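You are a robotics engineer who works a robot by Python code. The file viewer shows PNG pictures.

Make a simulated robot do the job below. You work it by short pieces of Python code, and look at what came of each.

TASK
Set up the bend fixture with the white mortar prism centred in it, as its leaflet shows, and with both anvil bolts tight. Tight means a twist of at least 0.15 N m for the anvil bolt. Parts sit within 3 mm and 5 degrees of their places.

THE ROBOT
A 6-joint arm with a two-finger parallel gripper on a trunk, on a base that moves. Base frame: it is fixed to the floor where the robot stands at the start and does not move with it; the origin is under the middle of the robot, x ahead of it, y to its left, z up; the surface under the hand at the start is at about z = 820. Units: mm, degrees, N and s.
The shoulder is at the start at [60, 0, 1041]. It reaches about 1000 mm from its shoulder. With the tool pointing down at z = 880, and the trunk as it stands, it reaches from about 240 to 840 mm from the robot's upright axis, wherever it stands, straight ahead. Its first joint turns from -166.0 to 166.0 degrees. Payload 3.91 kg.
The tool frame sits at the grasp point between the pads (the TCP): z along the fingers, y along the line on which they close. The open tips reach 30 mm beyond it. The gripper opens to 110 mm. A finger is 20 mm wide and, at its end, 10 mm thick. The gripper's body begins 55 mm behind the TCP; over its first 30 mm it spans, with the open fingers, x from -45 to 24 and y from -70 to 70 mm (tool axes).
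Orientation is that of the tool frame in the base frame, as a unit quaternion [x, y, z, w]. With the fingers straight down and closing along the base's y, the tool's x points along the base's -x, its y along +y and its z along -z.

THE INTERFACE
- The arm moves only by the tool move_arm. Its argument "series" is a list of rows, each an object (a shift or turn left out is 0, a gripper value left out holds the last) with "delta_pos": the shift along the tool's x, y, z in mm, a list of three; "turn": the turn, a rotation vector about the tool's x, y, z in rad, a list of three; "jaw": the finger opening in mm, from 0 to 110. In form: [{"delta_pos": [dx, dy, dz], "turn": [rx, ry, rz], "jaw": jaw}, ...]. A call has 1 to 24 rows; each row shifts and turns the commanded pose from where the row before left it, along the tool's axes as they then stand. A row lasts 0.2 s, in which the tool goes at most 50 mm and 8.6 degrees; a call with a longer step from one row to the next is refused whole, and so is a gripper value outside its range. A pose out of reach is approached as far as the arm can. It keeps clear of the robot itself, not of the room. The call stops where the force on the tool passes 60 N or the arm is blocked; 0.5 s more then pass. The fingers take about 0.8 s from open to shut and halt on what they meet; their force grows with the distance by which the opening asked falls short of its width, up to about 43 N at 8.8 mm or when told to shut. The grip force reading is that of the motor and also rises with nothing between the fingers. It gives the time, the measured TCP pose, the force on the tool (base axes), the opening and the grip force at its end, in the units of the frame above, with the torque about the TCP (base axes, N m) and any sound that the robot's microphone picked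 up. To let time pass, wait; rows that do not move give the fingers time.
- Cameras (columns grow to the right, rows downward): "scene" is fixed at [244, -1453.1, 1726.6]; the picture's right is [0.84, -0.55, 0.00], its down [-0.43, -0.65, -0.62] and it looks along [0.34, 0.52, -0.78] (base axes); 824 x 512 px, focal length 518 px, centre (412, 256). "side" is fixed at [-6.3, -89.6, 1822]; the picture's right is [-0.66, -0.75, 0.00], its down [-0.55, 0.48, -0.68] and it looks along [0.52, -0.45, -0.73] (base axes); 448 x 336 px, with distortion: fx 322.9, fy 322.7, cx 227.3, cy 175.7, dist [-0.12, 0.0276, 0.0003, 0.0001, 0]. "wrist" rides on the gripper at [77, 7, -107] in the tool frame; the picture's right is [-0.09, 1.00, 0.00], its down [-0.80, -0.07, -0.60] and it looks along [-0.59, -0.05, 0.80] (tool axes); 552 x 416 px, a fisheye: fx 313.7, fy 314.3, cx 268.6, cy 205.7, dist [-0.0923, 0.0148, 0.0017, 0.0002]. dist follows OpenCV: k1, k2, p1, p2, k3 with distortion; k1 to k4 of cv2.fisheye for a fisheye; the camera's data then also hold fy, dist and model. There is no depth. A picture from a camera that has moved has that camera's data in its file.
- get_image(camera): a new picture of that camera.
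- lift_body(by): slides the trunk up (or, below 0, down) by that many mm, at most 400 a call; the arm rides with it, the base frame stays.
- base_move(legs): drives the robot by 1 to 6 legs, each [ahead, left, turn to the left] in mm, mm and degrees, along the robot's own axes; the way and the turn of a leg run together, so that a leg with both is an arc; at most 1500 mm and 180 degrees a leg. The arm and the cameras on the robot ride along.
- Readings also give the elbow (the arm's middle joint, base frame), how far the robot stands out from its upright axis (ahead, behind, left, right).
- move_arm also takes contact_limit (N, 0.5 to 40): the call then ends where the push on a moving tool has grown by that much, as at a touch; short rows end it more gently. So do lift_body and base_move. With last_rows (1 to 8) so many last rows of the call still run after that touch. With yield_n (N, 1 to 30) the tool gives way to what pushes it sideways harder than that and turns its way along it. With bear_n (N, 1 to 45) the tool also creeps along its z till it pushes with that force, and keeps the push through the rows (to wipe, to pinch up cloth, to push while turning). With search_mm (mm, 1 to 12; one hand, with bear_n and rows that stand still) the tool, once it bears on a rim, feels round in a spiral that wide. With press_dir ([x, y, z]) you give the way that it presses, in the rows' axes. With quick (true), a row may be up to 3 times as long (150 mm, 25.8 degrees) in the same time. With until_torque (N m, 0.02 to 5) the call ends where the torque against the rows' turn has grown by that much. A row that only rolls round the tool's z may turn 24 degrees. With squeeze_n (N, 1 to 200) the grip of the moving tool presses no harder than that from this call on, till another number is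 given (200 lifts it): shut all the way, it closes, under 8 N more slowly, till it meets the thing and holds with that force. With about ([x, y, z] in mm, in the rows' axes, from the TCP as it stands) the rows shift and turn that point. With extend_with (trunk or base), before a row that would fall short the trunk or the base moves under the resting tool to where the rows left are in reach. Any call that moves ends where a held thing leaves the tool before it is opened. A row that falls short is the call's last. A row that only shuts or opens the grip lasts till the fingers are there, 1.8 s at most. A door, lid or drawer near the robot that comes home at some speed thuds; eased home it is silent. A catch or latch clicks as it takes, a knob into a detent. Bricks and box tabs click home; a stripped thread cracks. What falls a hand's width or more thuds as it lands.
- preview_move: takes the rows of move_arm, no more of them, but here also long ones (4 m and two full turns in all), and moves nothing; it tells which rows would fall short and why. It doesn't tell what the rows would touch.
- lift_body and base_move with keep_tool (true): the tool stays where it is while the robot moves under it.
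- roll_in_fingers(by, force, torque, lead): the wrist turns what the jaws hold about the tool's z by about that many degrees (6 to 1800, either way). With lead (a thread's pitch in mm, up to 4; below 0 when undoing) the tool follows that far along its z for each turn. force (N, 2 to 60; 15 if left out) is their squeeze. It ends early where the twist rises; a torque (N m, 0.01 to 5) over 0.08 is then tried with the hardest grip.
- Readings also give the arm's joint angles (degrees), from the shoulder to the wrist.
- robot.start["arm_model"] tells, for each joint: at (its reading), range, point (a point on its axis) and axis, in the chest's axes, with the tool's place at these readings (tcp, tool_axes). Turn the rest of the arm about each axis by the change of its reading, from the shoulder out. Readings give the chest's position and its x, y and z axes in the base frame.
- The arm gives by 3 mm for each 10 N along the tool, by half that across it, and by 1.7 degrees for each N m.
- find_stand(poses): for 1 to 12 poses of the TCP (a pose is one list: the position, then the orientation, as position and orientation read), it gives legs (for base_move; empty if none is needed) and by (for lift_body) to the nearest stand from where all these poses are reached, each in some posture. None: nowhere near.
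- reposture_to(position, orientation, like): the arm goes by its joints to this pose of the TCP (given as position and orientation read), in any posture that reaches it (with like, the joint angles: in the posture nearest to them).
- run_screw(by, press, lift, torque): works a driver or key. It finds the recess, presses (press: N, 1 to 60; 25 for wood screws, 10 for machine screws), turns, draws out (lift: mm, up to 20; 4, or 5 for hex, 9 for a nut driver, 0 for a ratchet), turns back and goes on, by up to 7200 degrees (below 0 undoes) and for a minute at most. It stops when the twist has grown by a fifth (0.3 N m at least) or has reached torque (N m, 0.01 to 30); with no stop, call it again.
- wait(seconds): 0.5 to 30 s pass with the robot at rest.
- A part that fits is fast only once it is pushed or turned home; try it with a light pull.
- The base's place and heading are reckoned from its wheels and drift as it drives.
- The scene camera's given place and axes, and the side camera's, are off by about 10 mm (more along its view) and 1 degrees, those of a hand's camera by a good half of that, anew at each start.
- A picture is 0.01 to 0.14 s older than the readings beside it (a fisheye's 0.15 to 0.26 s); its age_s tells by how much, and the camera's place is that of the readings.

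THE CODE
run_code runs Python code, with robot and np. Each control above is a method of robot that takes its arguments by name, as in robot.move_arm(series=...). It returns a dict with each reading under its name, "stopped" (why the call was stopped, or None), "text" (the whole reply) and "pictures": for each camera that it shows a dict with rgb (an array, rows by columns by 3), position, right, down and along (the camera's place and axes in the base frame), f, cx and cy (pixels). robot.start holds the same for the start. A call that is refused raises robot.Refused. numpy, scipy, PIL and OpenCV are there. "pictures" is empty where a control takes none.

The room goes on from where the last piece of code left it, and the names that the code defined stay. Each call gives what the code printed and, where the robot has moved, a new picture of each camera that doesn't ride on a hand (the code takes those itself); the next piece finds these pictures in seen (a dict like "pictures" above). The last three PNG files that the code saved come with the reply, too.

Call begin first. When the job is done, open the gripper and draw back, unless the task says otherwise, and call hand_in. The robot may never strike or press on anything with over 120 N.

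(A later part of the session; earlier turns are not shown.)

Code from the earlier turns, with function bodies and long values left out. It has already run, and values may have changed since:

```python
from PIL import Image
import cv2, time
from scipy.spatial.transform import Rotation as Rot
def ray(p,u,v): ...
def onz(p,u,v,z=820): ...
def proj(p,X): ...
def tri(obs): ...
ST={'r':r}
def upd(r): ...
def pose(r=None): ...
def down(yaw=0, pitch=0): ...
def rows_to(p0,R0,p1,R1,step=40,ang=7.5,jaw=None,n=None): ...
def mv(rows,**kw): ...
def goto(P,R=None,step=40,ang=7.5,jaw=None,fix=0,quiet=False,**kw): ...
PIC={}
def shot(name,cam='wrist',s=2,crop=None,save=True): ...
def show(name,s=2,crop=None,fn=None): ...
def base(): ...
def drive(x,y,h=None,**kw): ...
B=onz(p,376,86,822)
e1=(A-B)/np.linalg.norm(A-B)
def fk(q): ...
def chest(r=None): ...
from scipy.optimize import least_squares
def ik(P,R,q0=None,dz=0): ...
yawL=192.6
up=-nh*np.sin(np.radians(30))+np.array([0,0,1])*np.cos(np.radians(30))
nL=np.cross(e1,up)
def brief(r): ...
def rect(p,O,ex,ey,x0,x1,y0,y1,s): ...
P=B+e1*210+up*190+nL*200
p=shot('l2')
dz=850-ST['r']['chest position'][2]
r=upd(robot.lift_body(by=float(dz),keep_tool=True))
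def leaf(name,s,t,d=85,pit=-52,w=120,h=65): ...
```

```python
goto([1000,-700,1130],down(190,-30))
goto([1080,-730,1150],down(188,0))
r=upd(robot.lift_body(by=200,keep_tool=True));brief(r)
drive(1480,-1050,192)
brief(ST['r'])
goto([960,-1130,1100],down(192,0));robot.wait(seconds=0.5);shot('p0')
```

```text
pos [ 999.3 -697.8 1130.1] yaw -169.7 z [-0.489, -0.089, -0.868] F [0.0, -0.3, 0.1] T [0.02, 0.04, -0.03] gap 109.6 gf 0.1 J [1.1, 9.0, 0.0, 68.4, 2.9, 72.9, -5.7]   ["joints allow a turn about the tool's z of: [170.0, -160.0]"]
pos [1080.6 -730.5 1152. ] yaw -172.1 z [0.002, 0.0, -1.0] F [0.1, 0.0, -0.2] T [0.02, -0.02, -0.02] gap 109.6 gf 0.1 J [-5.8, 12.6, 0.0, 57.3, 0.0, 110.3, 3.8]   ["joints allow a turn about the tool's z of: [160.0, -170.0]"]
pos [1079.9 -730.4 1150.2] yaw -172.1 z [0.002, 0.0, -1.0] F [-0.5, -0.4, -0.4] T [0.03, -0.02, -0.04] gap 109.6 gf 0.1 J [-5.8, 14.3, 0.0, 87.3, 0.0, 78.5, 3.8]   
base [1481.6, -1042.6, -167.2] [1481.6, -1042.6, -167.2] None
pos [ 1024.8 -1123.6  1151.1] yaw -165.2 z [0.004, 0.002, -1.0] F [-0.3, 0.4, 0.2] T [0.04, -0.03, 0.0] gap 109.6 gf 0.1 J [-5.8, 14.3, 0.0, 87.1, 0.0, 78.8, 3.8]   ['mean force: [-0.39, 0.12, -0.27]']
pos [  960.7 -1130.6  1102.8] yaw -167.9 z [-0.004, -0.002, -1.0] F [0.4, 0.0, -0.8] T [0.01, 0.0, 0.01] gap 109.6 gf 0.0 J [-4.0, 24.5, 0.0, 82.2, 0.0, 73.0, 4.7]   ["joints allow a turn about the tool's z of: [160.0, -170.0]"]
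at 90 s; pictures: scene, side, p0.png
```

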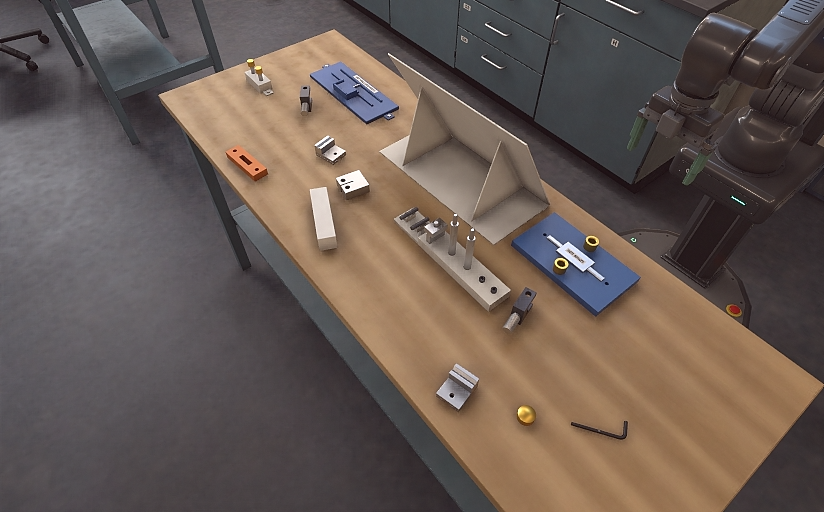

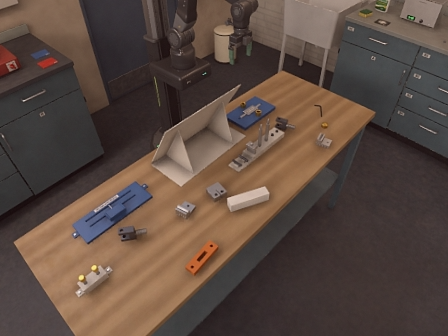

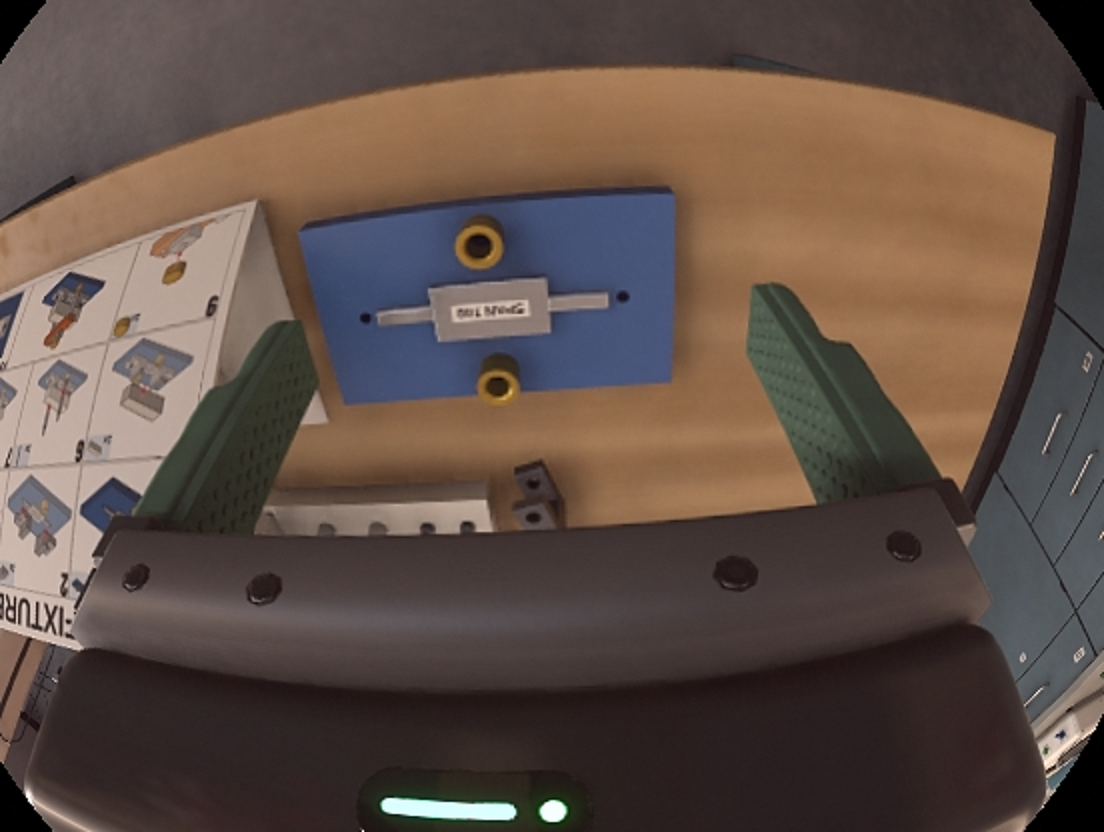

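```python
p=PIC['p0']
for n,(u,v,z) in dict(h1=(365.5,318,838),h2=(623,297,838),b1=(479,245,858),b2=(498,385,858),c1=(300,232,838),c2=(675,193,838),c3=(671,381,838),c4=(345,404,838),st=(259,200,822),st2=(327,421,822),e1=(560,67,820),e2=(1055,133,820)).items():
    print(n,onz(p,u/2-.25,v/2-.25,z))
views=[([900,-1130,980],192,0),([890,-1190,980],140,0),([860,-1210,990],102,0),([860,-1130,960],192,20),([930,-1110,1000],225,0),([830,-1180,980],60,0)]
for i,(P,yaw,pit) in enumerate(views):
    print(ik(P,down(yaw,pit)))
```

```text
h1 [  829.3  -1028.11   838.  ]
h2 [  864.8  -1200.12   838.  ]
b1 [  897.9  -1103.68   858.  ]
b2 [  797.96 -1124.46   858.  ]
c1 [ 891.54 -981.58  838.  ]
c2 [  942.5  -1219.58   838.  ]
c3 [  803.55 -1248.28   838.  ]
c4 [  753.4  -1009.45   838.  ]
st [ 909.15 -943.88  822.  ]
st2 [ 721.84 -987.58  822.  ]
e1 [ 1010.53 -1138.75   820.  ]
e2 [ 1096.54 -1556.31   820.  ]
(array([-2.15, 40.31,  0.  , 79.61, -0.01, 60.08,  2.91]), np.float64(2.5787998180674537e-11))
(array([-7.91, 42.57,  0.  , 75.43, -0.01, 62.  , 60.67]), np.float64(4.5313039985767085e-10))
(array([-8.71, 45.62,  0.  , 67.83, -0.01, 66.55, 99.47]), np.float64(1.916297622605037e-13))
(array([-0.91, 54.93,  0.  , 57.28,  0.57, 87.78,  1.54]), np.float64(2.558047827331395e-13))
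(array([ -0.81,  35.25,   0.  ,  84.62,  -0.01,  60.13, -31.43]), np.float64(1.3149051327989615e-11))
(array([ -5.01,  48.89,   0.  ,  63.44,  -0.01,  67.67, 137.77]), np.float64(1.4315908067645e-11))
at 90 s; pictures: none, as the robot has not moved
```

```python
for i,(P,yaw,pit) in enumerate([views[0],views[3],views[4],views[1],views[2],views[5]]):
    goto(P,down(yaw,pit));upd(robot.wait(seconds=0.6));shot('p%d'%(i+1),save=False)
def sheet(names,fn,s=1.5,cols=2,crop=None):
    ims=[Image.fromarray(PIC[n]['rgb']) for n in names]
    if crop:ims=[im.crop(crop) for im in ims]
    w,h=int(ims[0].width*s),int(ims[0].height*s)
    o=Image.new('RGB',(w*cols,h*((len(ims)+cols-1)//cols)))
    for i,im in enumerate(ims):o.paste(im.resize((w,h),Image.BICUBIC),(w*(i%cols),h*(i//cols)))
    o.save(fn+'.png')
sheet(['p%d'%i for i in range(1,7)],'sh',crop=(0,0,552,280))
for i in range(7):
    p=PIC['p%d'%i];P,R=p['tcp']
    print(R.inv().apply(p['position']-P),R.inv().apply(p['right'])*100,R.inv().apply(p['along'])*100)
```

```text
pos [  901.9 -1130.7   978.1] yaw -167.9 z [0.0, -0.002, -1.0] F [-0.2, 1.0, -0.1] T [0.05, 0.02, 0.02] gap 109.6 gf 0.1 J [-2.2, 40.1, 0.0, 80.0, 0.1, 59.9, 2.9]   ["joints allow a turn about the tool's z of: [170.0, -170.0]"]
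pos [  859.8 -1127.6   960.5] yaw -168.2 z [0.34, 0.081, -0.937] F [0.2, 0.8, -0.1] T [0.02, 0.03, 0.01] gap 109.6 gf 0.1 J [-0.8, 54.8, 0.0, 57.4, 0.2, 88.1, 1.5]   ["joints allow a turn about the tool's z of: [170.0, -170.0]"]
pos [  931.6 -1108.6   999. ] yaw -135.3 z [0.0, -0.011, -1.0] F [0.3, -1.1, -0.2] T [0.01, 0.01, 0.0] gap 109.6 gf 0.0 J [-0.3, 35.0, 0.0, 84.9, 0.6, 59.9, -32.0]   ["joints allow a turn about the tool's z of: [200.0, -140.0]"]
pos [  887.4 -1189.4   981.7] yaw 140.1 z [-0.004, 0.001, -1.0] F [0.1, -0.3, -0.4] T [-0.03, 0.01, -0.03] gap 109.6 gf 0.1 J [-7.9, 42.3, 0.0, 75.4, 0.0, 62.1, 60.6]   ["joints allow a turn about the tool's z of: [110.0, -230.0]"]
pos [  859.7 -1210.3   990.1] yaw 101.8 z [0.007, 0.002, -1.0] F [-0.6, 0.4, -0.1] T [0.0, 0.02, 0.02] gap 109.6 gf 0.1 J [-8.8, 45.6, 0.0, 67.8, 0.0, 66.9, 99.8]   ["joints allow a turn about the tool's z of: [70.0, -270.0]"]
pos [  829.7 -1179.7   978.6] yaw 60.0 z [-0.004, 0.002, -1.0] F [-0.2, 0.2, 0.2] T [0.0, 0.02, 0.02] gap 109.6 gf 0.0 J [-5.1, 48.7, 0.0, 64.0, -0.3, 67.1, 138.1]   ["joints allow a turn about the tool's z of: [30.0, -310.0]"]
[  76.97    7.3  -106.31] [-8.66 99.62  0.11] [-59.16  -5.23  80.45]
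[  75.06    7.69 -106.85] [-8.62 99.63 -0.04] [-59.06  -5.08  80.53]
[  75.46    6.13 -107.75] [-8.75 99.62 -0.11] [-59.16  -5.11  80.47]
[  76.35    3.76 -107.36] [-8.68 99.62 -0.32] [-59.3   -4.91  80.38]
[  80.1     7.55 -106.32] [-8.72 99.62  0.1 ] [-59.14  -5.26  80.47]
[  77.93    8.6  -105.9 ] [-8.85 99.61 -0.15] [-59.49  -5.17  80.21]
[  78.4     8.22 -106.12] [-8.92 99.6   0.01] [-59.14  -5.31  80.46]
at 104 s; pictures: scene, side, sh.png
```

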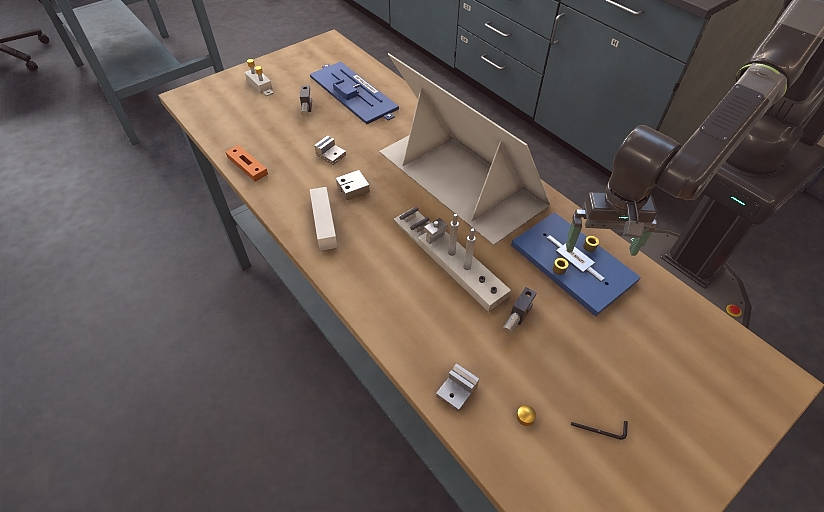

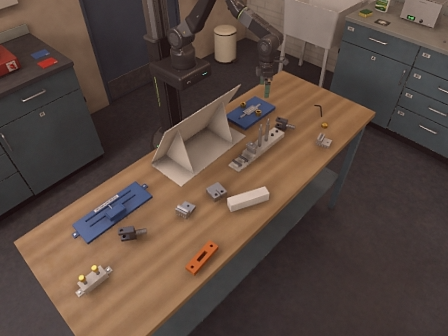

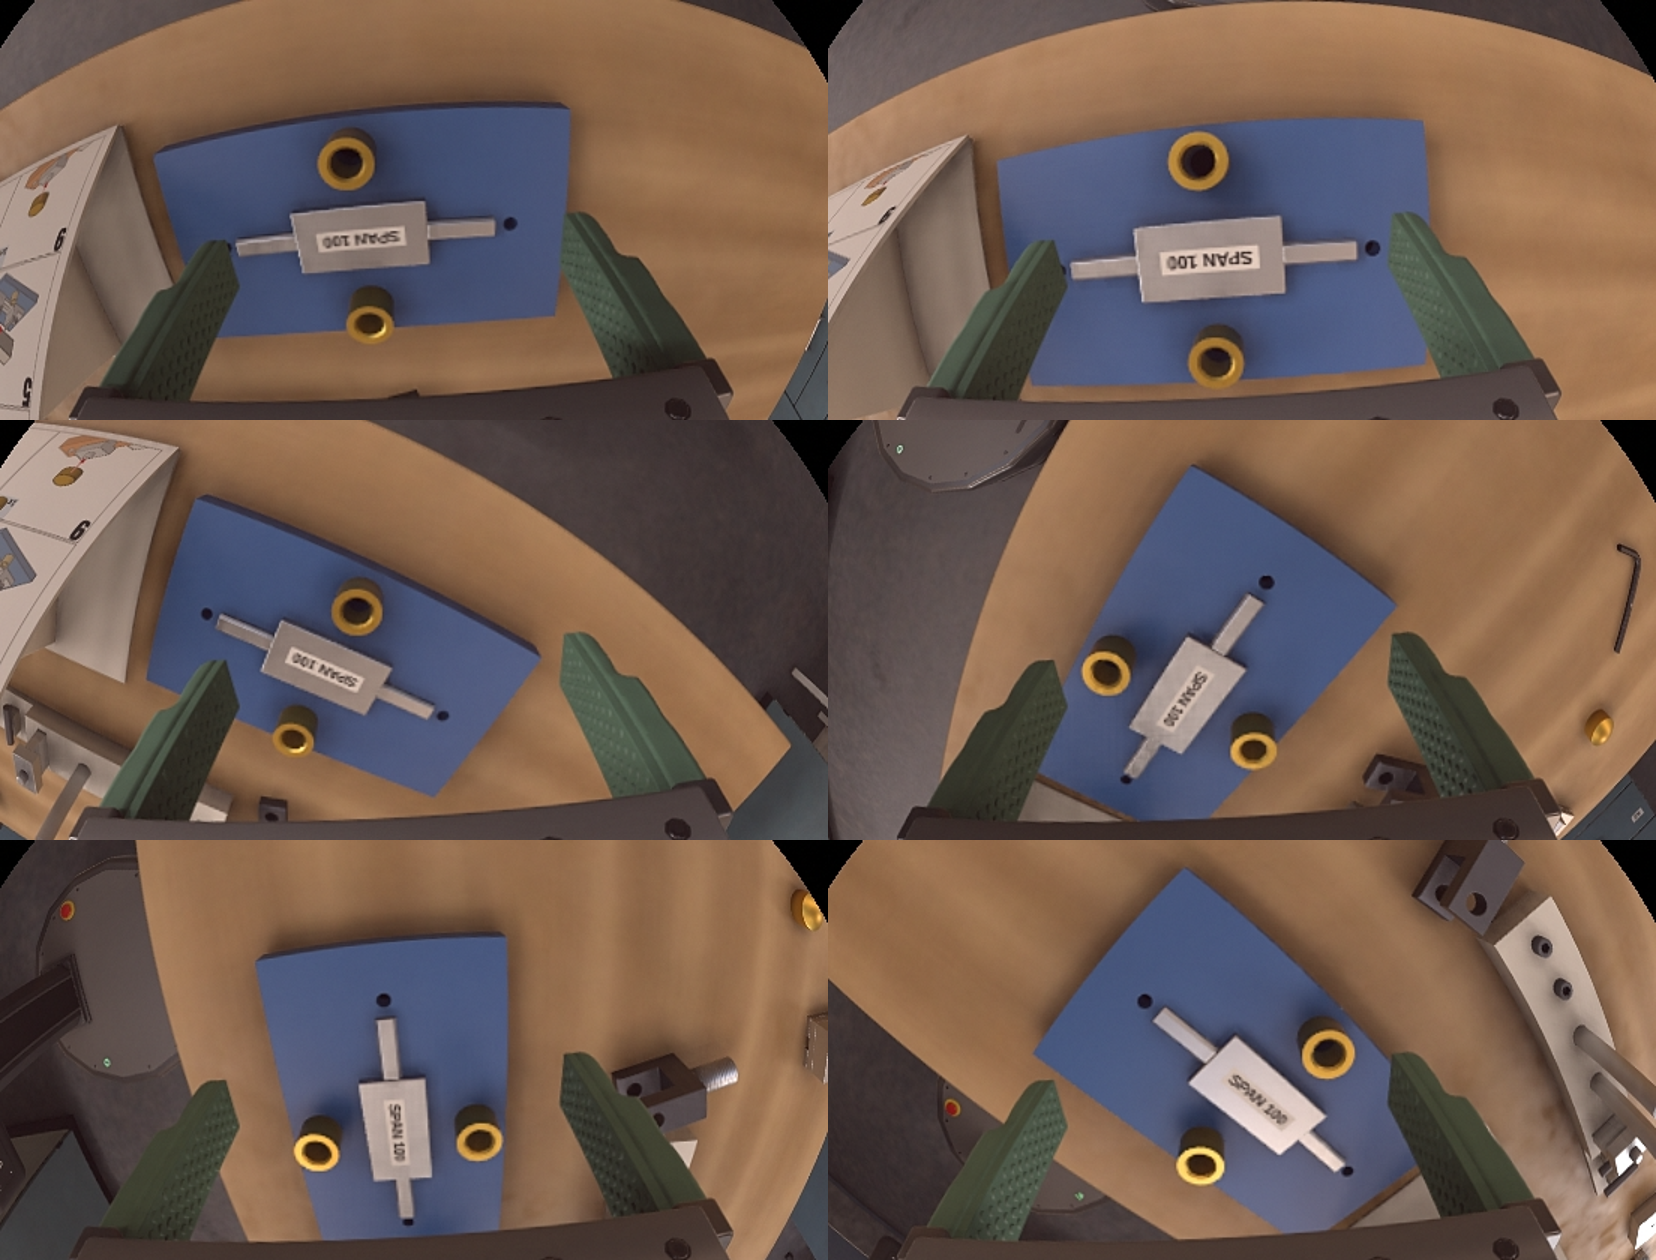

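```python
def chk():
    r=upd(robot.wait(seconds=0.5));g=robot.get_image(camera='wrist');p=g['pictures']['wrist']
    P,R=pose(r);q,Q=fk(r['joint angles']);c,C=chest(r)
    print(r['time'],P,r['orientation'],'cam',p['position'],R.inv().apply(p['position']-P),'fk-P',C.apply(q)+c-P,'chest',c)
    return g
g=chk();print(g.keys());chk();chk()
for d in ([5,0,0],[5,0,0],[0,5,0],[0,5,0],[0,0,-5],[0,0,-5],[-10,-10,10],[0,0,0],[0,0,0]):
    r=mv([{'delta_pos':d}]);print(d,r['position']);chk()
```

```text
104.3 [  829.9 -1179.9   978.8] [-0.501, 0.866, 0.004, -0.001] cam [  784.3 -1244.4  1084.7] [  78.4     8.22 -106.02] fk-P [ 0.51 -0.79  0.45] chest [ 1483.2 -1044.7  1047.9]
dict_keys(['stopped', 'text', 'taken', 'pictures'])
104.8 [  829.9 -1179.9   978.8] [-0.501, 0.866, 0.004, -0.001] cam [  784.3 -1244.4  1084.7] [  78.4     8.22 -106.02] fk-P [ 0.51 -0.79  0.45] chest [ 1483.2 -1044.7  1047.9]
105.3 [  829.9 -1179.9   978.8] [-0.501, 0.866, 0.004, -0.001] cam [  784.3 -1244.4  1084.7] [  78.4     8.22 -106.02] fk-P [ 0.51 -0.79  0.45] chest [ 1483.2 -1044.7  1047.9]
[5, 0, 0] [827.9, -1185.7, 979.2]
106.4 [  828.  -1185.4   979.1] [-0.501, 0.866, 0.004, -0.001] cam [  783.5 -1249.7  1085.4] [  77.68    7.37 -106.42] fk-P [0.25 0.67 0.82] chest [ 1483.2 -1044.7  1047.9]
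[5, 0, 0] [824.9, -1189.5, 978.5]
107.3 [  825.  -1189.1   978.7] [-0.501, 0.866, 0.004, -0.001] cam [  779.5 -1254.7  1084.5] [  79.31    7.58 -105.92] fk-P [0.91 0.23 0.82] chest [ 1483.2 -1044.7  1047.9]
[0, 5, 0] [821.5, -1187.5, 978.1]
108.5 [  821.6 -1187.2   978.3] [-0.501, 0.866, 0.004, -0.001] cam [  776.4 -1250.5  1087.1] [  77.16    8.49 -108.91] fk-P [-0.18  1.35  1.88] chest [ 1483.2 -1044.7  1047.9]
[0, 5, 0] [816.3, -1183.9, 980.0]
109.6 [  816.2 -1184.1   980.1] [-0.501, 0.865, 0.003, -0.001] cam [  771.5 -1248.9  1086.1] [  78.32    7.18 -106.06] fk-P [0.56 0.16 0.78] chest [ 1483.1 -1044.7  1047.9]
[0, 0, -5] [816.3, -1185.0, 981.8]
110.5 [  816.1 -1185.    981.5] [-0.501, 0.865, 0.003, -0.001] cam [  771.4 -1249.6  1088.6] [  78.14    7.29 -107.16] fk-P [0.54 1.03 2.64] chest [ 1483.1 -1044.7  1047.9]
[0, 0, -5] [815.0, -1183.9, 987.9]
111.7 [  814.6 -1184.2   988.1] [-0.501, 0.865, 0.003, -0.001] cam [  770.4 -1248.9  1094.8] [  77.98    6.81 -106.76] fk-P [1.33 0.01 2.07] chest [ 1483.1 -1044.7  1047.9]
[-10, -10, 10] [830.9, -1179.4, 981.0]
112.8 [  830.7 -1179.5   981.1] [-0.501, 0.865, 0.003, -0.001] cam [  786.1 -1244.9  1085.2] [  78.79    6.79 -104.16] fk-P [ 1.   -0.77  0.21] chest [ 1483.2 -1044.7  1047.9]
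[0, 0, 0] [830.6, -1179.5, 981.1]
113.5 [  830.6 -1179.5   981.2] [-0.501, 0.865, 0.003, -0.001] cam [  786.  -1244.9  1085.3] [  78.79    6.79 -104.16] fk-P [ 1.1  -0.77  0.11] chest [ 1483.2 -1044.7  1047.9]
[0, 0, 0] [830.6, -1179.5, 981.1]
114.3 [  830.6 -1179.5   981.1] [-0.501, 0.865, 0.003, -0.001] cam [  786.1 -1244.9  1085.3] [  78.74    6.7  -104.26] fk-P [ 1.1  -0.77  0.21] chest [ 1483.2 -1044.7  1047.9]
at 114 s; pictures: scene, side
```

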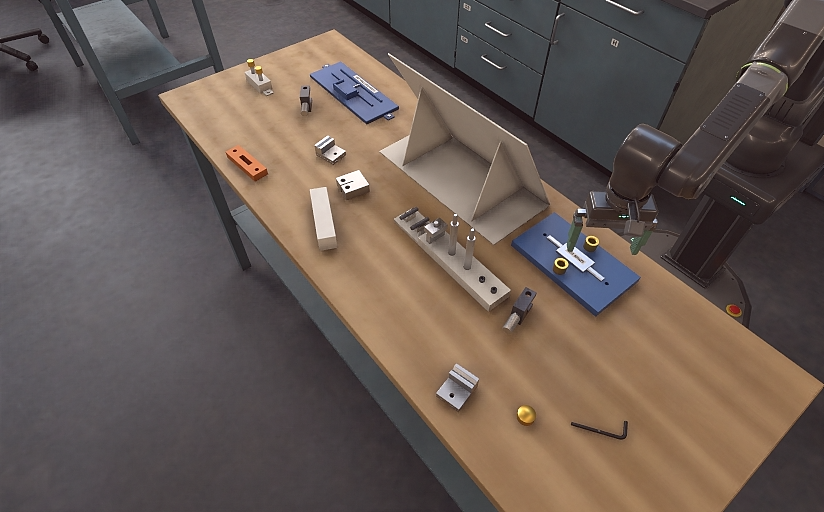

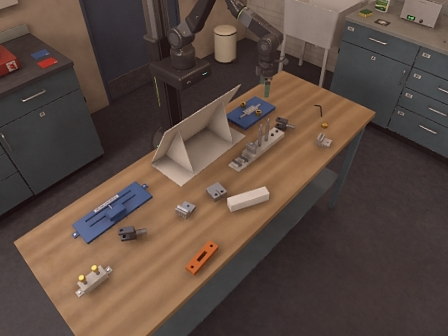

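```python
def sp(i,x,y):  # sheet pixel -> image pixel
    return ((x-828*(i%2)+.5)/1.5-.5,(y-420*(i//2)+.5)/1.5-.5)
obs={'p0':{k:(u/2-.25,v/2-.25) for k,(u,v) in dict(h1=(365.5,318),h2=(623,297),b1=(479,245),b2=(498,385),c1=(300,232),c2=(675,193),c3=(671,381),c4=(345,404),s1=(429,289),s2=(547,279),s3=(551,333),s4=(438,342)).items()}}
raw=[dict(h2=(510,223.5),b1=(346,164),b2=(370,324),c1=(155,154),c2=(570,109),c3=(555,316),s1=(291,214),s2=(426,202),s3=(428,264),s4=(302,273)),
dict(h2=(1372.5,247.5),b1=(1198,161),b2=(1216,363),c1=(998,160),c2=(1423,121),c4=(1032,385),s1=(1135,228),s2=(1282,216),s3=(1285,292),s4=(1142,302)),
dict(h1=(206.5,613),h2=(443,715.5),b1=(356.5,611),b2=(293,739),c1=(197,498),c2=(539,658),c3=(435,796),c4=(147,678),s1=(279,621),s2=(391,667),s3=(364,715),s4=(261,670)),
dict(h1=(1126,779),h2=(1266.5,582),b1=(1106,673),b2=(1253.5,750),c2=(1192,465),c3=(1397,605),s1=(1130,729),s2=(1187,638),s3=(1246,665),s4=(1181,753)),
dict(h2=(383.5,1000),b1=(316.5,1152),b2=(479,1141),c2=(256,963),c3=(507,937),s1=(374,1180),s2=(359,1083),s3=(426,1080),s4=(431,1177)),
dict(h1=(1348,1171),h2=(1144.5,1001),b1=(1200,1165),b2=(1328,1055),c2=(1034,1053),c3=(1185,868),s1=(1281,1155),s2=(1189,1084),s3=(1236,1037),s4=(1326,1116))]
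for i,d in enumerate(raw):obs['p%d'%(i+1)]={k:sp(i,*v) for k,v in d.items()}
names=sorted({k for d in obs.values() for k in d})
X0={k:tri([(PIC[n],*d[k]) for n,d in obs.items() if k in d]) for k in names}
def camR(p):return Rot.from_matrix(np.stack([p['right'],p['down'],p['along']],1))
def withpose(p,pos,Rc):
    q=dict(p);M=Rc.as_matrix();q['position']=np.array(pos);q['right'],q['down'],q['along']=M.T;return q
# nominal hand-eye
HEp0=np.mean([PIC[n]['tcp'][1].inv().apply(PIC[n]['position']-PIC[n]['tcp'][0]) for n in obs],0)
HER0=Rot.concatenate([PIC[n]['tcp'][1].inv()*camR(PIC[n]) for n in obs]).mean()
print(HEp0,HER0.as_matrix().T*100)
def tcp_avg(p):
    P,R=p['tcp'];R2=camR(p)*HER0.inv();Rm=Rot.concatenate([R,R2]).mean()
    return (P+p['position']-Rm.apply(HEp0))/2,Rm
vn=list(obs)
def res(x):
    hp=HEp0+x[:3];hR=Rot.from_rotvec(x[3:6])*HER0;out=[x[:3]/6,x[3:6]/0.012]
    X={k:x[6+6*len(vn)+3*i:][:3] for i,k in enumerate(names)}
    for j,n in enumerate(vn):
        e=x[6+6*j:12+6*j];P,R=tcp_avg(PIC[n]);P=P+e[:3];R=Rot.from_rotvec(e[3:])*R
        q=withpose(PIC[n],P+R.apply(hp),R*hR);ks=list(obs[n])
        out+=[e[:3]/0.6,e[3:]/0.0015,((proj(q,[X[k] for k in ks])-np.array([obs[n][k] for k in ks]))/0.5).ravel()]
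    return np.concatenate(out)
x0=np.r_[np.zeros(6+6*len(vn)),np.concatenate([X0[k] for k in names])]
s=least_squares(res,x0,x_scale='jac');x=s.x
cov=np.linalg.inv(s.jac.T@s.jac)
print('rms',np.sqrt(np.mean(s.fun**2)),'dHE',x[:3],np.degrees(x[3:6]),'sd',np.sqrt(np.diag(cov))[:3],np.degrees(np.sqrt(np.diag(cov))[3:6]))
for j,n in enumerate(vn):print(n,x[6+6*j:9+6*j],np.degrees(x[9+6*j:12+6*j]))
X={k:x[6+6*len(vn)+3*i:][:3] for i,k in enumerate(names)}
for k in names:print(k,X[k])
for a,b in [('h1','h2'),('b1','b2'),('c1','c2'),('c2','c3'),('c3','c4'),('s1','s2'),('s2','s3')]:print(a,b,np.linalg.norm(X[a]-X[b]))
HEp=HEp0+x[:3];HER=Rot.from_rotvec(x[3:6])*HER0
```

```text
[  77.18    7.04 -106.66] [[ -8.74  99.62  -0.05]
 [-80.11  -7.06 -59.43]
 [-59.21  -5.15  80.42]]
rms 0.8505473710266918 dHE [-5.07  1.31  4.58] [ 0.12  0.17 -0.51] sd [1.3  1.07 2.66] [0.17 0.18 0.45]
p0 [ 0.36  0.49 -0.38] [ 0.02 -0.05 -0.05]
p1 [-0.18 -0.02  0.09] [ 0.03 -0.    0.  ]
p2 [ 0.19  0.19 -0.6 ] [-0.02 -0.01  0.02]
p3 [ 0.24 -0.43  0.36] [-0.02  0.   -0.01]
p4 [-0.66  0.28  0.36] [-0.    0.06  0.  ]
p5 [ 0.09 -0.26 -0.05] [ 0.01 -0.    0.03]
p6 [-0.04 -0.23  0.21] [-0.   -0.01  0.01]
b1 [  897.62 -1106.45   862.94]
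b2 [  800.61 -1127.45   862.81]
c1 [ 891.58 -986.91  841.66]
c2 [  941.61 -1218.53   841.78]
c3 [  806.35 -1248.37   841.33]
c4 [  756.8  -1015.57   842.08]
h1 [  830.65 -1033.1    841.53]
h2 [  867.22 -1200.52   842.01]
s1 [  859.62 -1076.59   848.93]
s2 [  875.87 -1149.02   849.15]
s3 [  837.88 -1157.25   848.36]
s4 [  822.1  -1084.55   848.35]
h1 h2 171.3617377618174
b1 b2 99.2514226795094
c1 c2 236.96696940888367
c2 c3 138.51521563165218
c3 c4 238.01272518475102
s1 s2 74.22567400569253
s2 s3 38.88250843288205
at 114 s; pictures: none, as the robot has not moved
```

```python
def jaw(j,n=1,**kw):
    r=mv([{'jaw':float(j)}]*n,**kw);return r
goto([860,-1300,1000],down(150))
for j in (110,60,20,0):
    jaw(j);r=upd(robot.wait(seconds=0.5));shot('j%d'%j,save=False);PIC['j%d'%j]['gap']=r['finger_gap'];print(r['finger_gap'])
def toolcam(p):
    return withpose(p,HEp,HER)
def zoom(name,box,s=6,pts=None,fn=None,grid=10):
    from PIL import ImageDraw
    im=Image.fromarray(PIC[name]['rgb']).crop(box).resize(((box[2]-box[0])*s,(box[3]-box[1])*s),Image.BICUBIC)
    d=ImageDraw.Draw(im)
    if grid:
        for u in range((box[0]//grid+1)*grid,box[2],grid):
            x=(u-box[0]+.5)*s;d.line([x,0,x,6],fill='yellow');d.text((x-8,8),str(u),fill='yellow')
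        for v in range((box[1]//grid+1)*grid,box[3],grid):
            y=(v-box[1]+.5)*s;d.line([0,y,6,y],fill='yellow');d.text((8,y-5),str(v),fill='yellow')
    if pts is not None:
        for u,v in pts:
            x=(u-box[0]+.5)*s;y=(v-box[1]+.5)*s;d.ellipse([x-1.5,y-1.5,x+1.5,y+1.5],fill='red')
    if fn!=False:im.save((fn or name)+'.png')
    return im
for j in (110,60,20):
    g=PIC['j%d'%j]['gap']/2
    pts=[[x,sg*g,z] for sg in(1,-1) for x in (-10,0,10) for z in (30,0)]
    zoom('j%d'%j,(120,120,440,240),5,proj(toolcam(PIC['j0']),pts))
```

```text
pos [  860.8 -1301.3   998.6] yaw 150.0 z [0.004, 0.001, -1.0] F [-1.3, -0.5, -0.4] T [0.03, -0.05, 0.01] gap 109.6 gf 0.1 J [-16.6, 48.4, 0.0, 60.9, 0.2, 70.8, 59.1]   ["joints allow a turn about the tool's z of: [110.0, -230.0]"]
109.6
60.5
20.3
0.0
at 122 s; pictures: scene, side, j110.png, j60.png, j20.png
```

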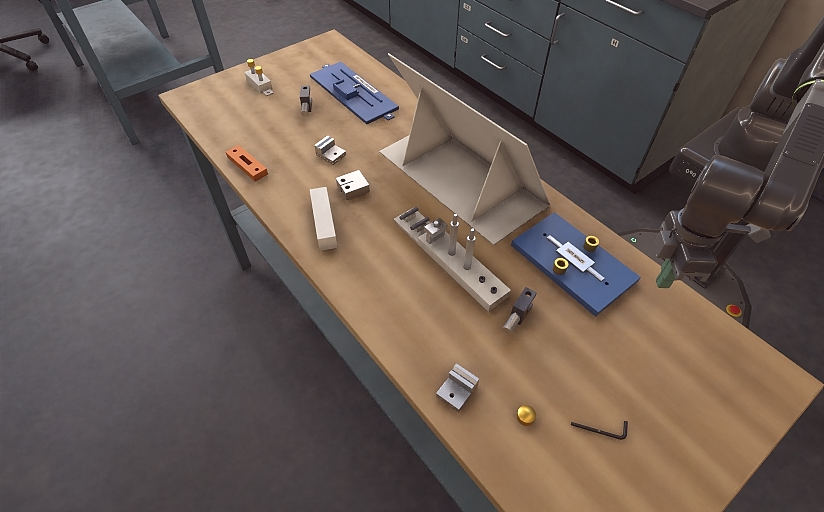

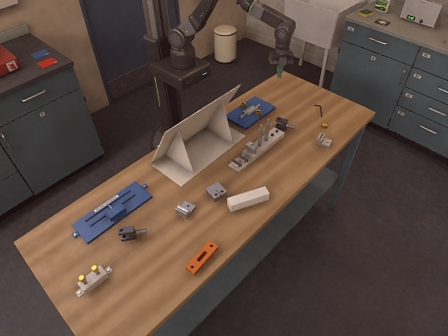

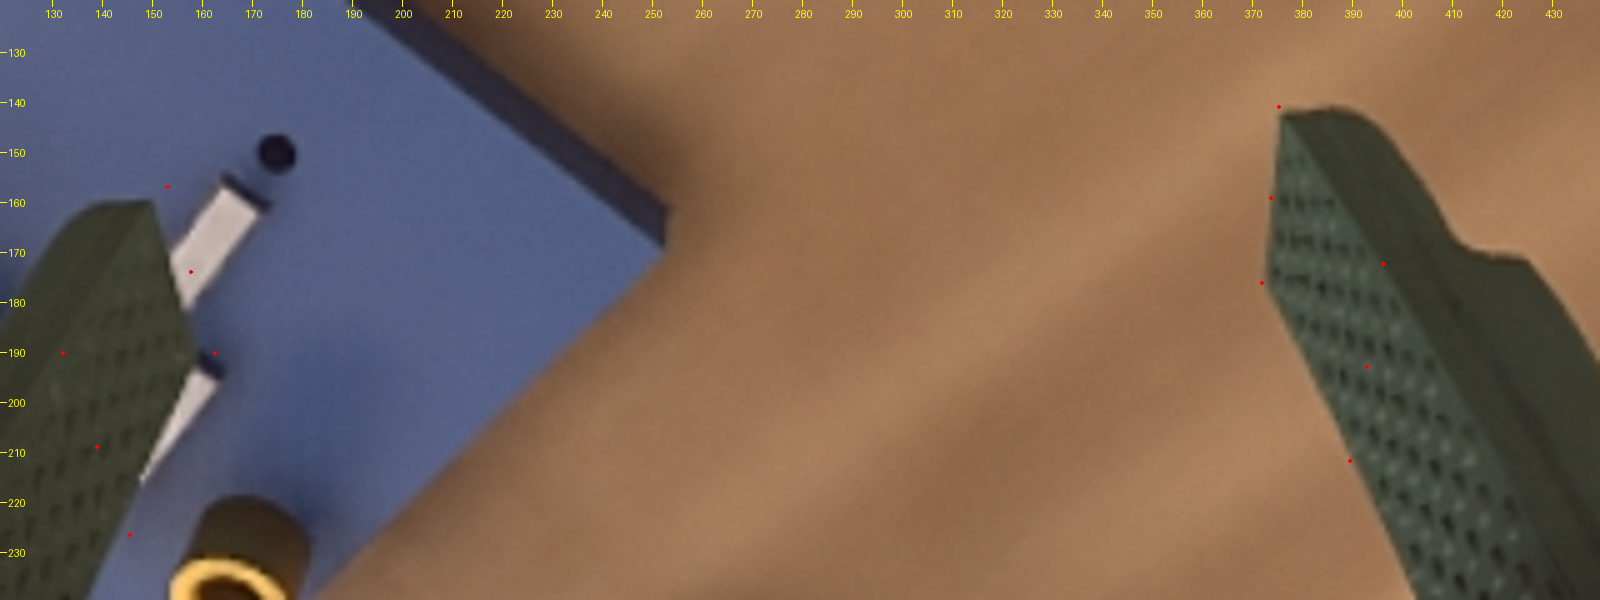

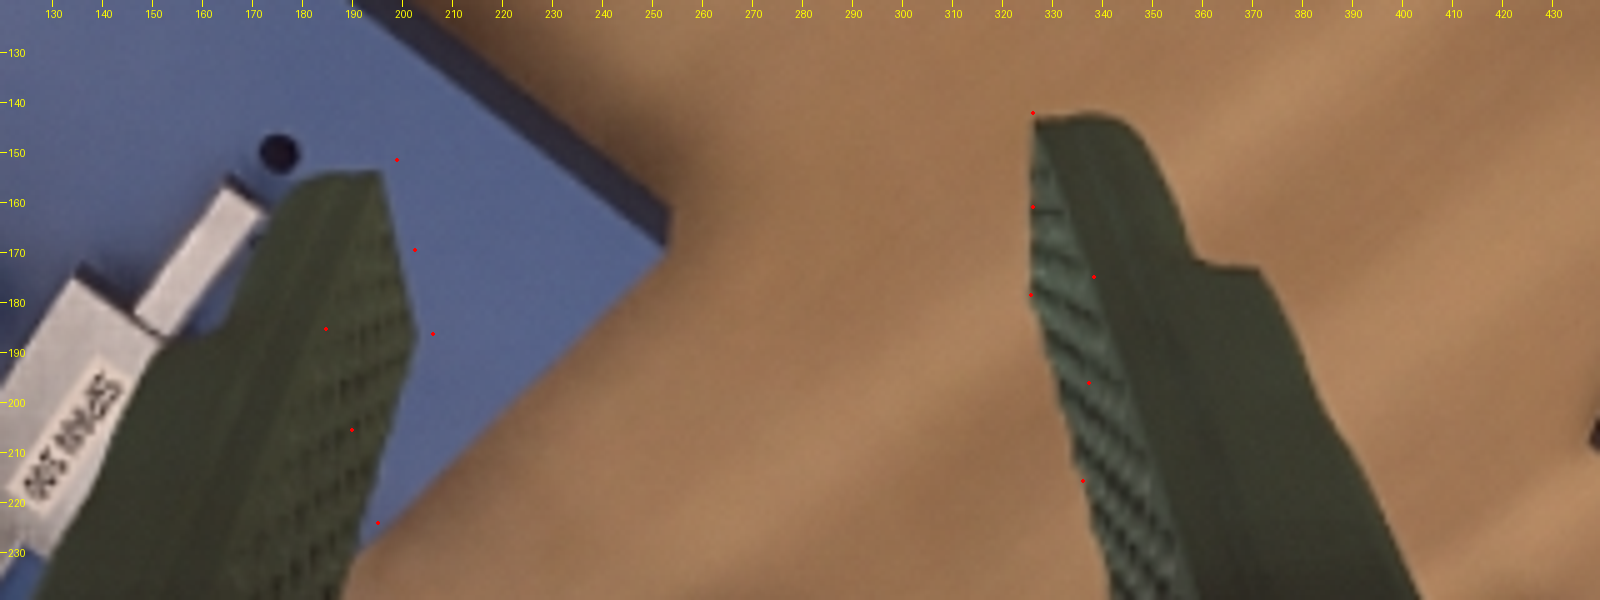

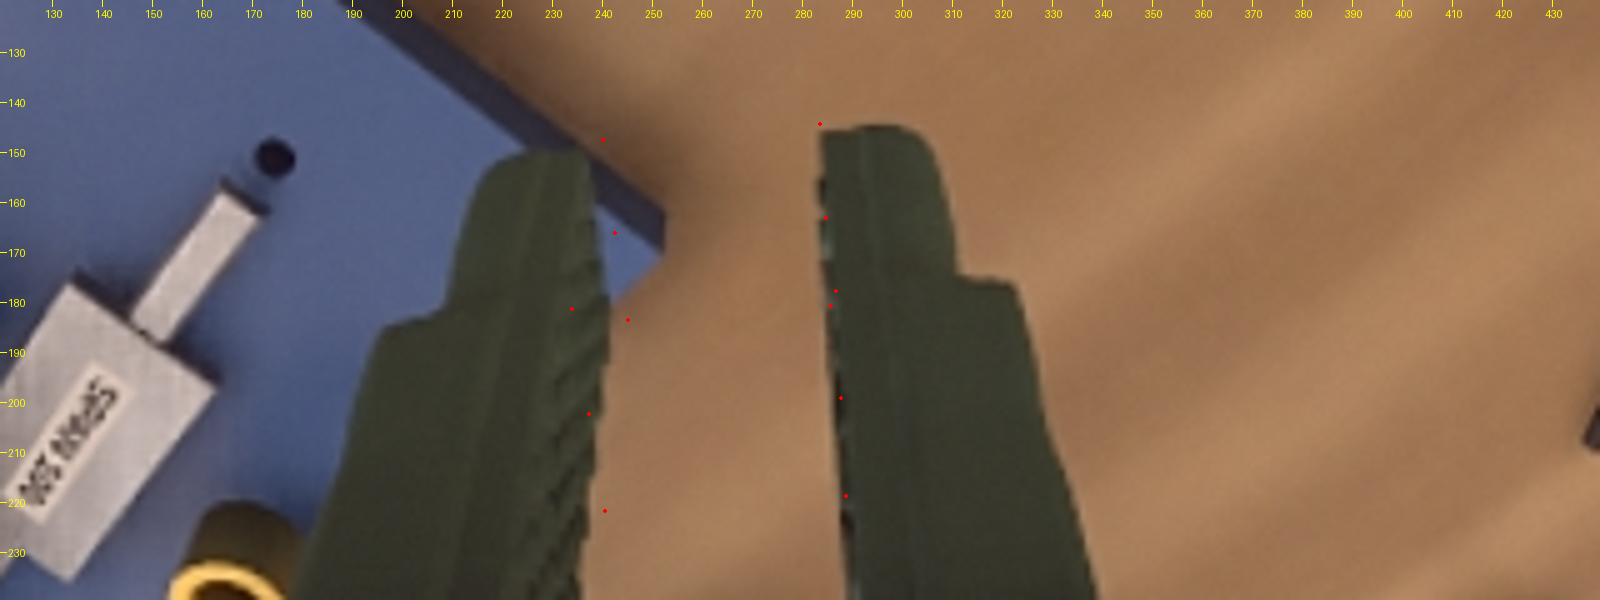

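```python
tips=[(109.6,-1,10,152,200),(109.6,-1,-10,198,358),(109.6,1,10,1281,112),(109.6,1,-10,1265,285),(60.5,-1,10,381,170),(60.5,-1,-10,417,337),(60.5,1,10,1034,118),(60.5,1,-10,1030,300),(20.3,-1,10,588,149),(20.3,1,10,820,131)]
def res2(y,pri=True):
    x=y[:-2];out=[res(x)]
    hp=HEp0+x[:3];hR=Rot.from_rotvec(x[3:6])*HER0
    q=withpose(PIC['j0'],hp,hR)
    P=[[xx*(1+y[-1]),sg*(g/2+y[-2]),30] for g,sg,xx,_,_ in tips];uv=np.array([[120+a/5-.5,120+b/5-.5] for *_,a,b in tips])
    out.append(((proj(q,P)-uv)/0.5).ravel())
    X={k:x[6+6*len(vn)+3*i:][:3] for i,k in enumerate(names)}
    if pri:out.append([(np.linalg.norm(X[a]-X[b])-L)/0.5 for a,b,L in [('b1','b2',100),('c1','c2',240),('c3','c4',240),('c2','c3',140),('c1','c4',140)]])
    return np.concatenate(out)
for pri in (False,True):
    s=least_squares(res2,np.r_[x0,0,0],x_scale='jac',kwargs=dict(pri=pri));x=s.x
    cov=np.linalg.inv(s.jac.T@s.jac)
    print('rms',np.sqrt(np.mean(s.fun**2)),'dHE',x[:3],np.degrees(x[3:6]),'sd',np.sqrt(np.diag(cov))[:3],np.degrees(np.sqrt(np.diag(cov))[3:6]),x[-2:])
    X={k:x[6+6*len(vn)+3*i:][:3] for i,k in enumerate(names)}
    print({k:round(X[k][2],1) for k in names})
    print([(a,b,round(np.linalg.norm(X[a]-X[b]),1)) for a,b in [('h1','h2'),('b1','b2'),('c1','c2'),('c2','c3'),('c3','c4'),('s1','s2'),('s2','s3')]])
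    print(s.fun[-25:])
HEp=HEp0+x[:3];HER=Rot.from_rotvec(x[3:6])*HER0
print(HEp,X)
```

```text
rms 0.8341185892079184 dHE [-5.36  2.61  6.  ] [ 0.22  0.19 -0.28] sd [0.54 0.33 0.61] [0.11 0.17 0.11] [ 0.59 -0.03]
{'b1': np.float64(861.7), 'b2': np.float64(861.6), 'c1': np.float64(840.6), 'c2': np.float64(840.5), 'c3': np.float64(839.9), 'c4': np.float64(840.9), 'h1': np.float64(840.3), 'h2': np.float64(840.7), 's1': np.float64(847.7), 's2': np.float64(847.9), 's3': np.float64(847.1), 's4': np.float64(847.1)}
[('h1', 'h2', np.float64(171.3)), ('b1', 'b2', np.float64(99.2)), ('c1', 'c2', np.float64(236.9)), ('c2', 'c3', np.float64(138.5)), ('c3', 'c4', np.float64(238.0)), ('s1', 's2', np.float64(74.2)), ('s2', 's3', np.float64(38.9))]
[-0.82 -0.1  -1.19  0.55  1.22  0.11 -0.93  0.7   0.1   0.13  0.16  0.29 -0.05 -0.21 -0.13  0.35  0.97 -0.09  0.7   0.87 -1.21 -0.38  0.06 -0.69
  0.16]
rms 0.8471003073674629 dHE [-5.43  2.69  5.16] [ 0.23  0.37 -0.27] sd [0.54 0.33 0.5 ] [0.1  0.15 0.11] [ 0.75 -0.03]
{'b1': np.float64(860.5), 'b2': np.float64(860.2), 'c1': np.float64(838.0), 'c2': np.float64(839.1), 'c3': np.float64(838.0), 'c4': np.float64(838.0), 'h1': np.float64(838.6), 'h2': np.float64(839.2), 's1': np.float64(846.1), 's2': np.float64(846.5), 's3': np.float64(845.6), 's4': np.float64(845.5)}
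[('h1', 'h2', np.float64(172.6)), ('b1', 'b2', np.float64(99.9)), ('c1', 'c2', np.float64(239.6)), ('c2', 'c3', np.float64(139.7)), ('c3', 'c4', np.float64(240.2)), ('s1', 's2', np.float64(74.8)), ('s2', 's3', np.float64(39.1))]
[ 0.5  -0.94  0.99  0.14 -0.3   0.21 -0.04  0.04 -0.26 -0.08  0.24  1.05 -0.06  0.75  0.95 -1.14 -0.86  0.15 -0.23  0.17 -0.18 -0.88  0.42 -0.57
 -0.56]
[  71.75    9.72 -101.5 ] {'b1': array([  897.86, -1106.43,   860.46]), 'b2': array([  800.13, -1127.2 ,   860.17]), 'c1': array([ 891.99, -985.1 ,  837.97]), 'c2': array([  941.87, -1219.41,   839.1 ]), 'c3': array([  805.31, -1248.88,   838.04]), 'c4': array([  755.28, -1013.94,   838.04]), 'h1': array([  830.67, -1032.23,   838.56]), 'h2': array([  866.97, -1200.93,   839.23]), 's1': array([  859.69, -1076.16,   846.14]), 's2': array([  875.85, -1149.16,   846.51]), 's3': array([  837.57, -1157.29,   845.63]), 's4': array([  821.88, -1084.05,   845.53])}
at 122 s; pictures: none, as the robot has not moved
```

```python
goto([800,-1250,960],down(102),jaw=20);upd(robot.wait(seconds=0.5))
shot('w1',cam='scene',save=False);shot('w2',cam='side',save=False)
zoom('w1',(540,60,824,300),5,grid=20);zoom('w2',(210,0,330,130),8)
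p=PIC['p0'];print(pose())
```

```text
pos [  799.2 -1248.5   958.5] yaw 102.2 z [0.0, 0.0, -1.0] F [-0.7, -0.1, 0.9] T [0.05, 0.01, -0.01] gap 20.2 gf 0.0 J [-9.9, 55.6, 0.0, 53.7, 0.1, 70.7, 100.5]   ["joints allow a turn about the tool's z of: [70.0, -270.0]"]
(array([  799.4, -1248.7,   958.8]), Rotation.from_matrix(array([[ 0.21, -0.98,  0.  ],
                            [-0.98, -0.21, -0.  ],
                            [ 0.  ,  0.  , -1.  ]])))
at 124 s; pictures: scene, side, w1.png, w2.png
```

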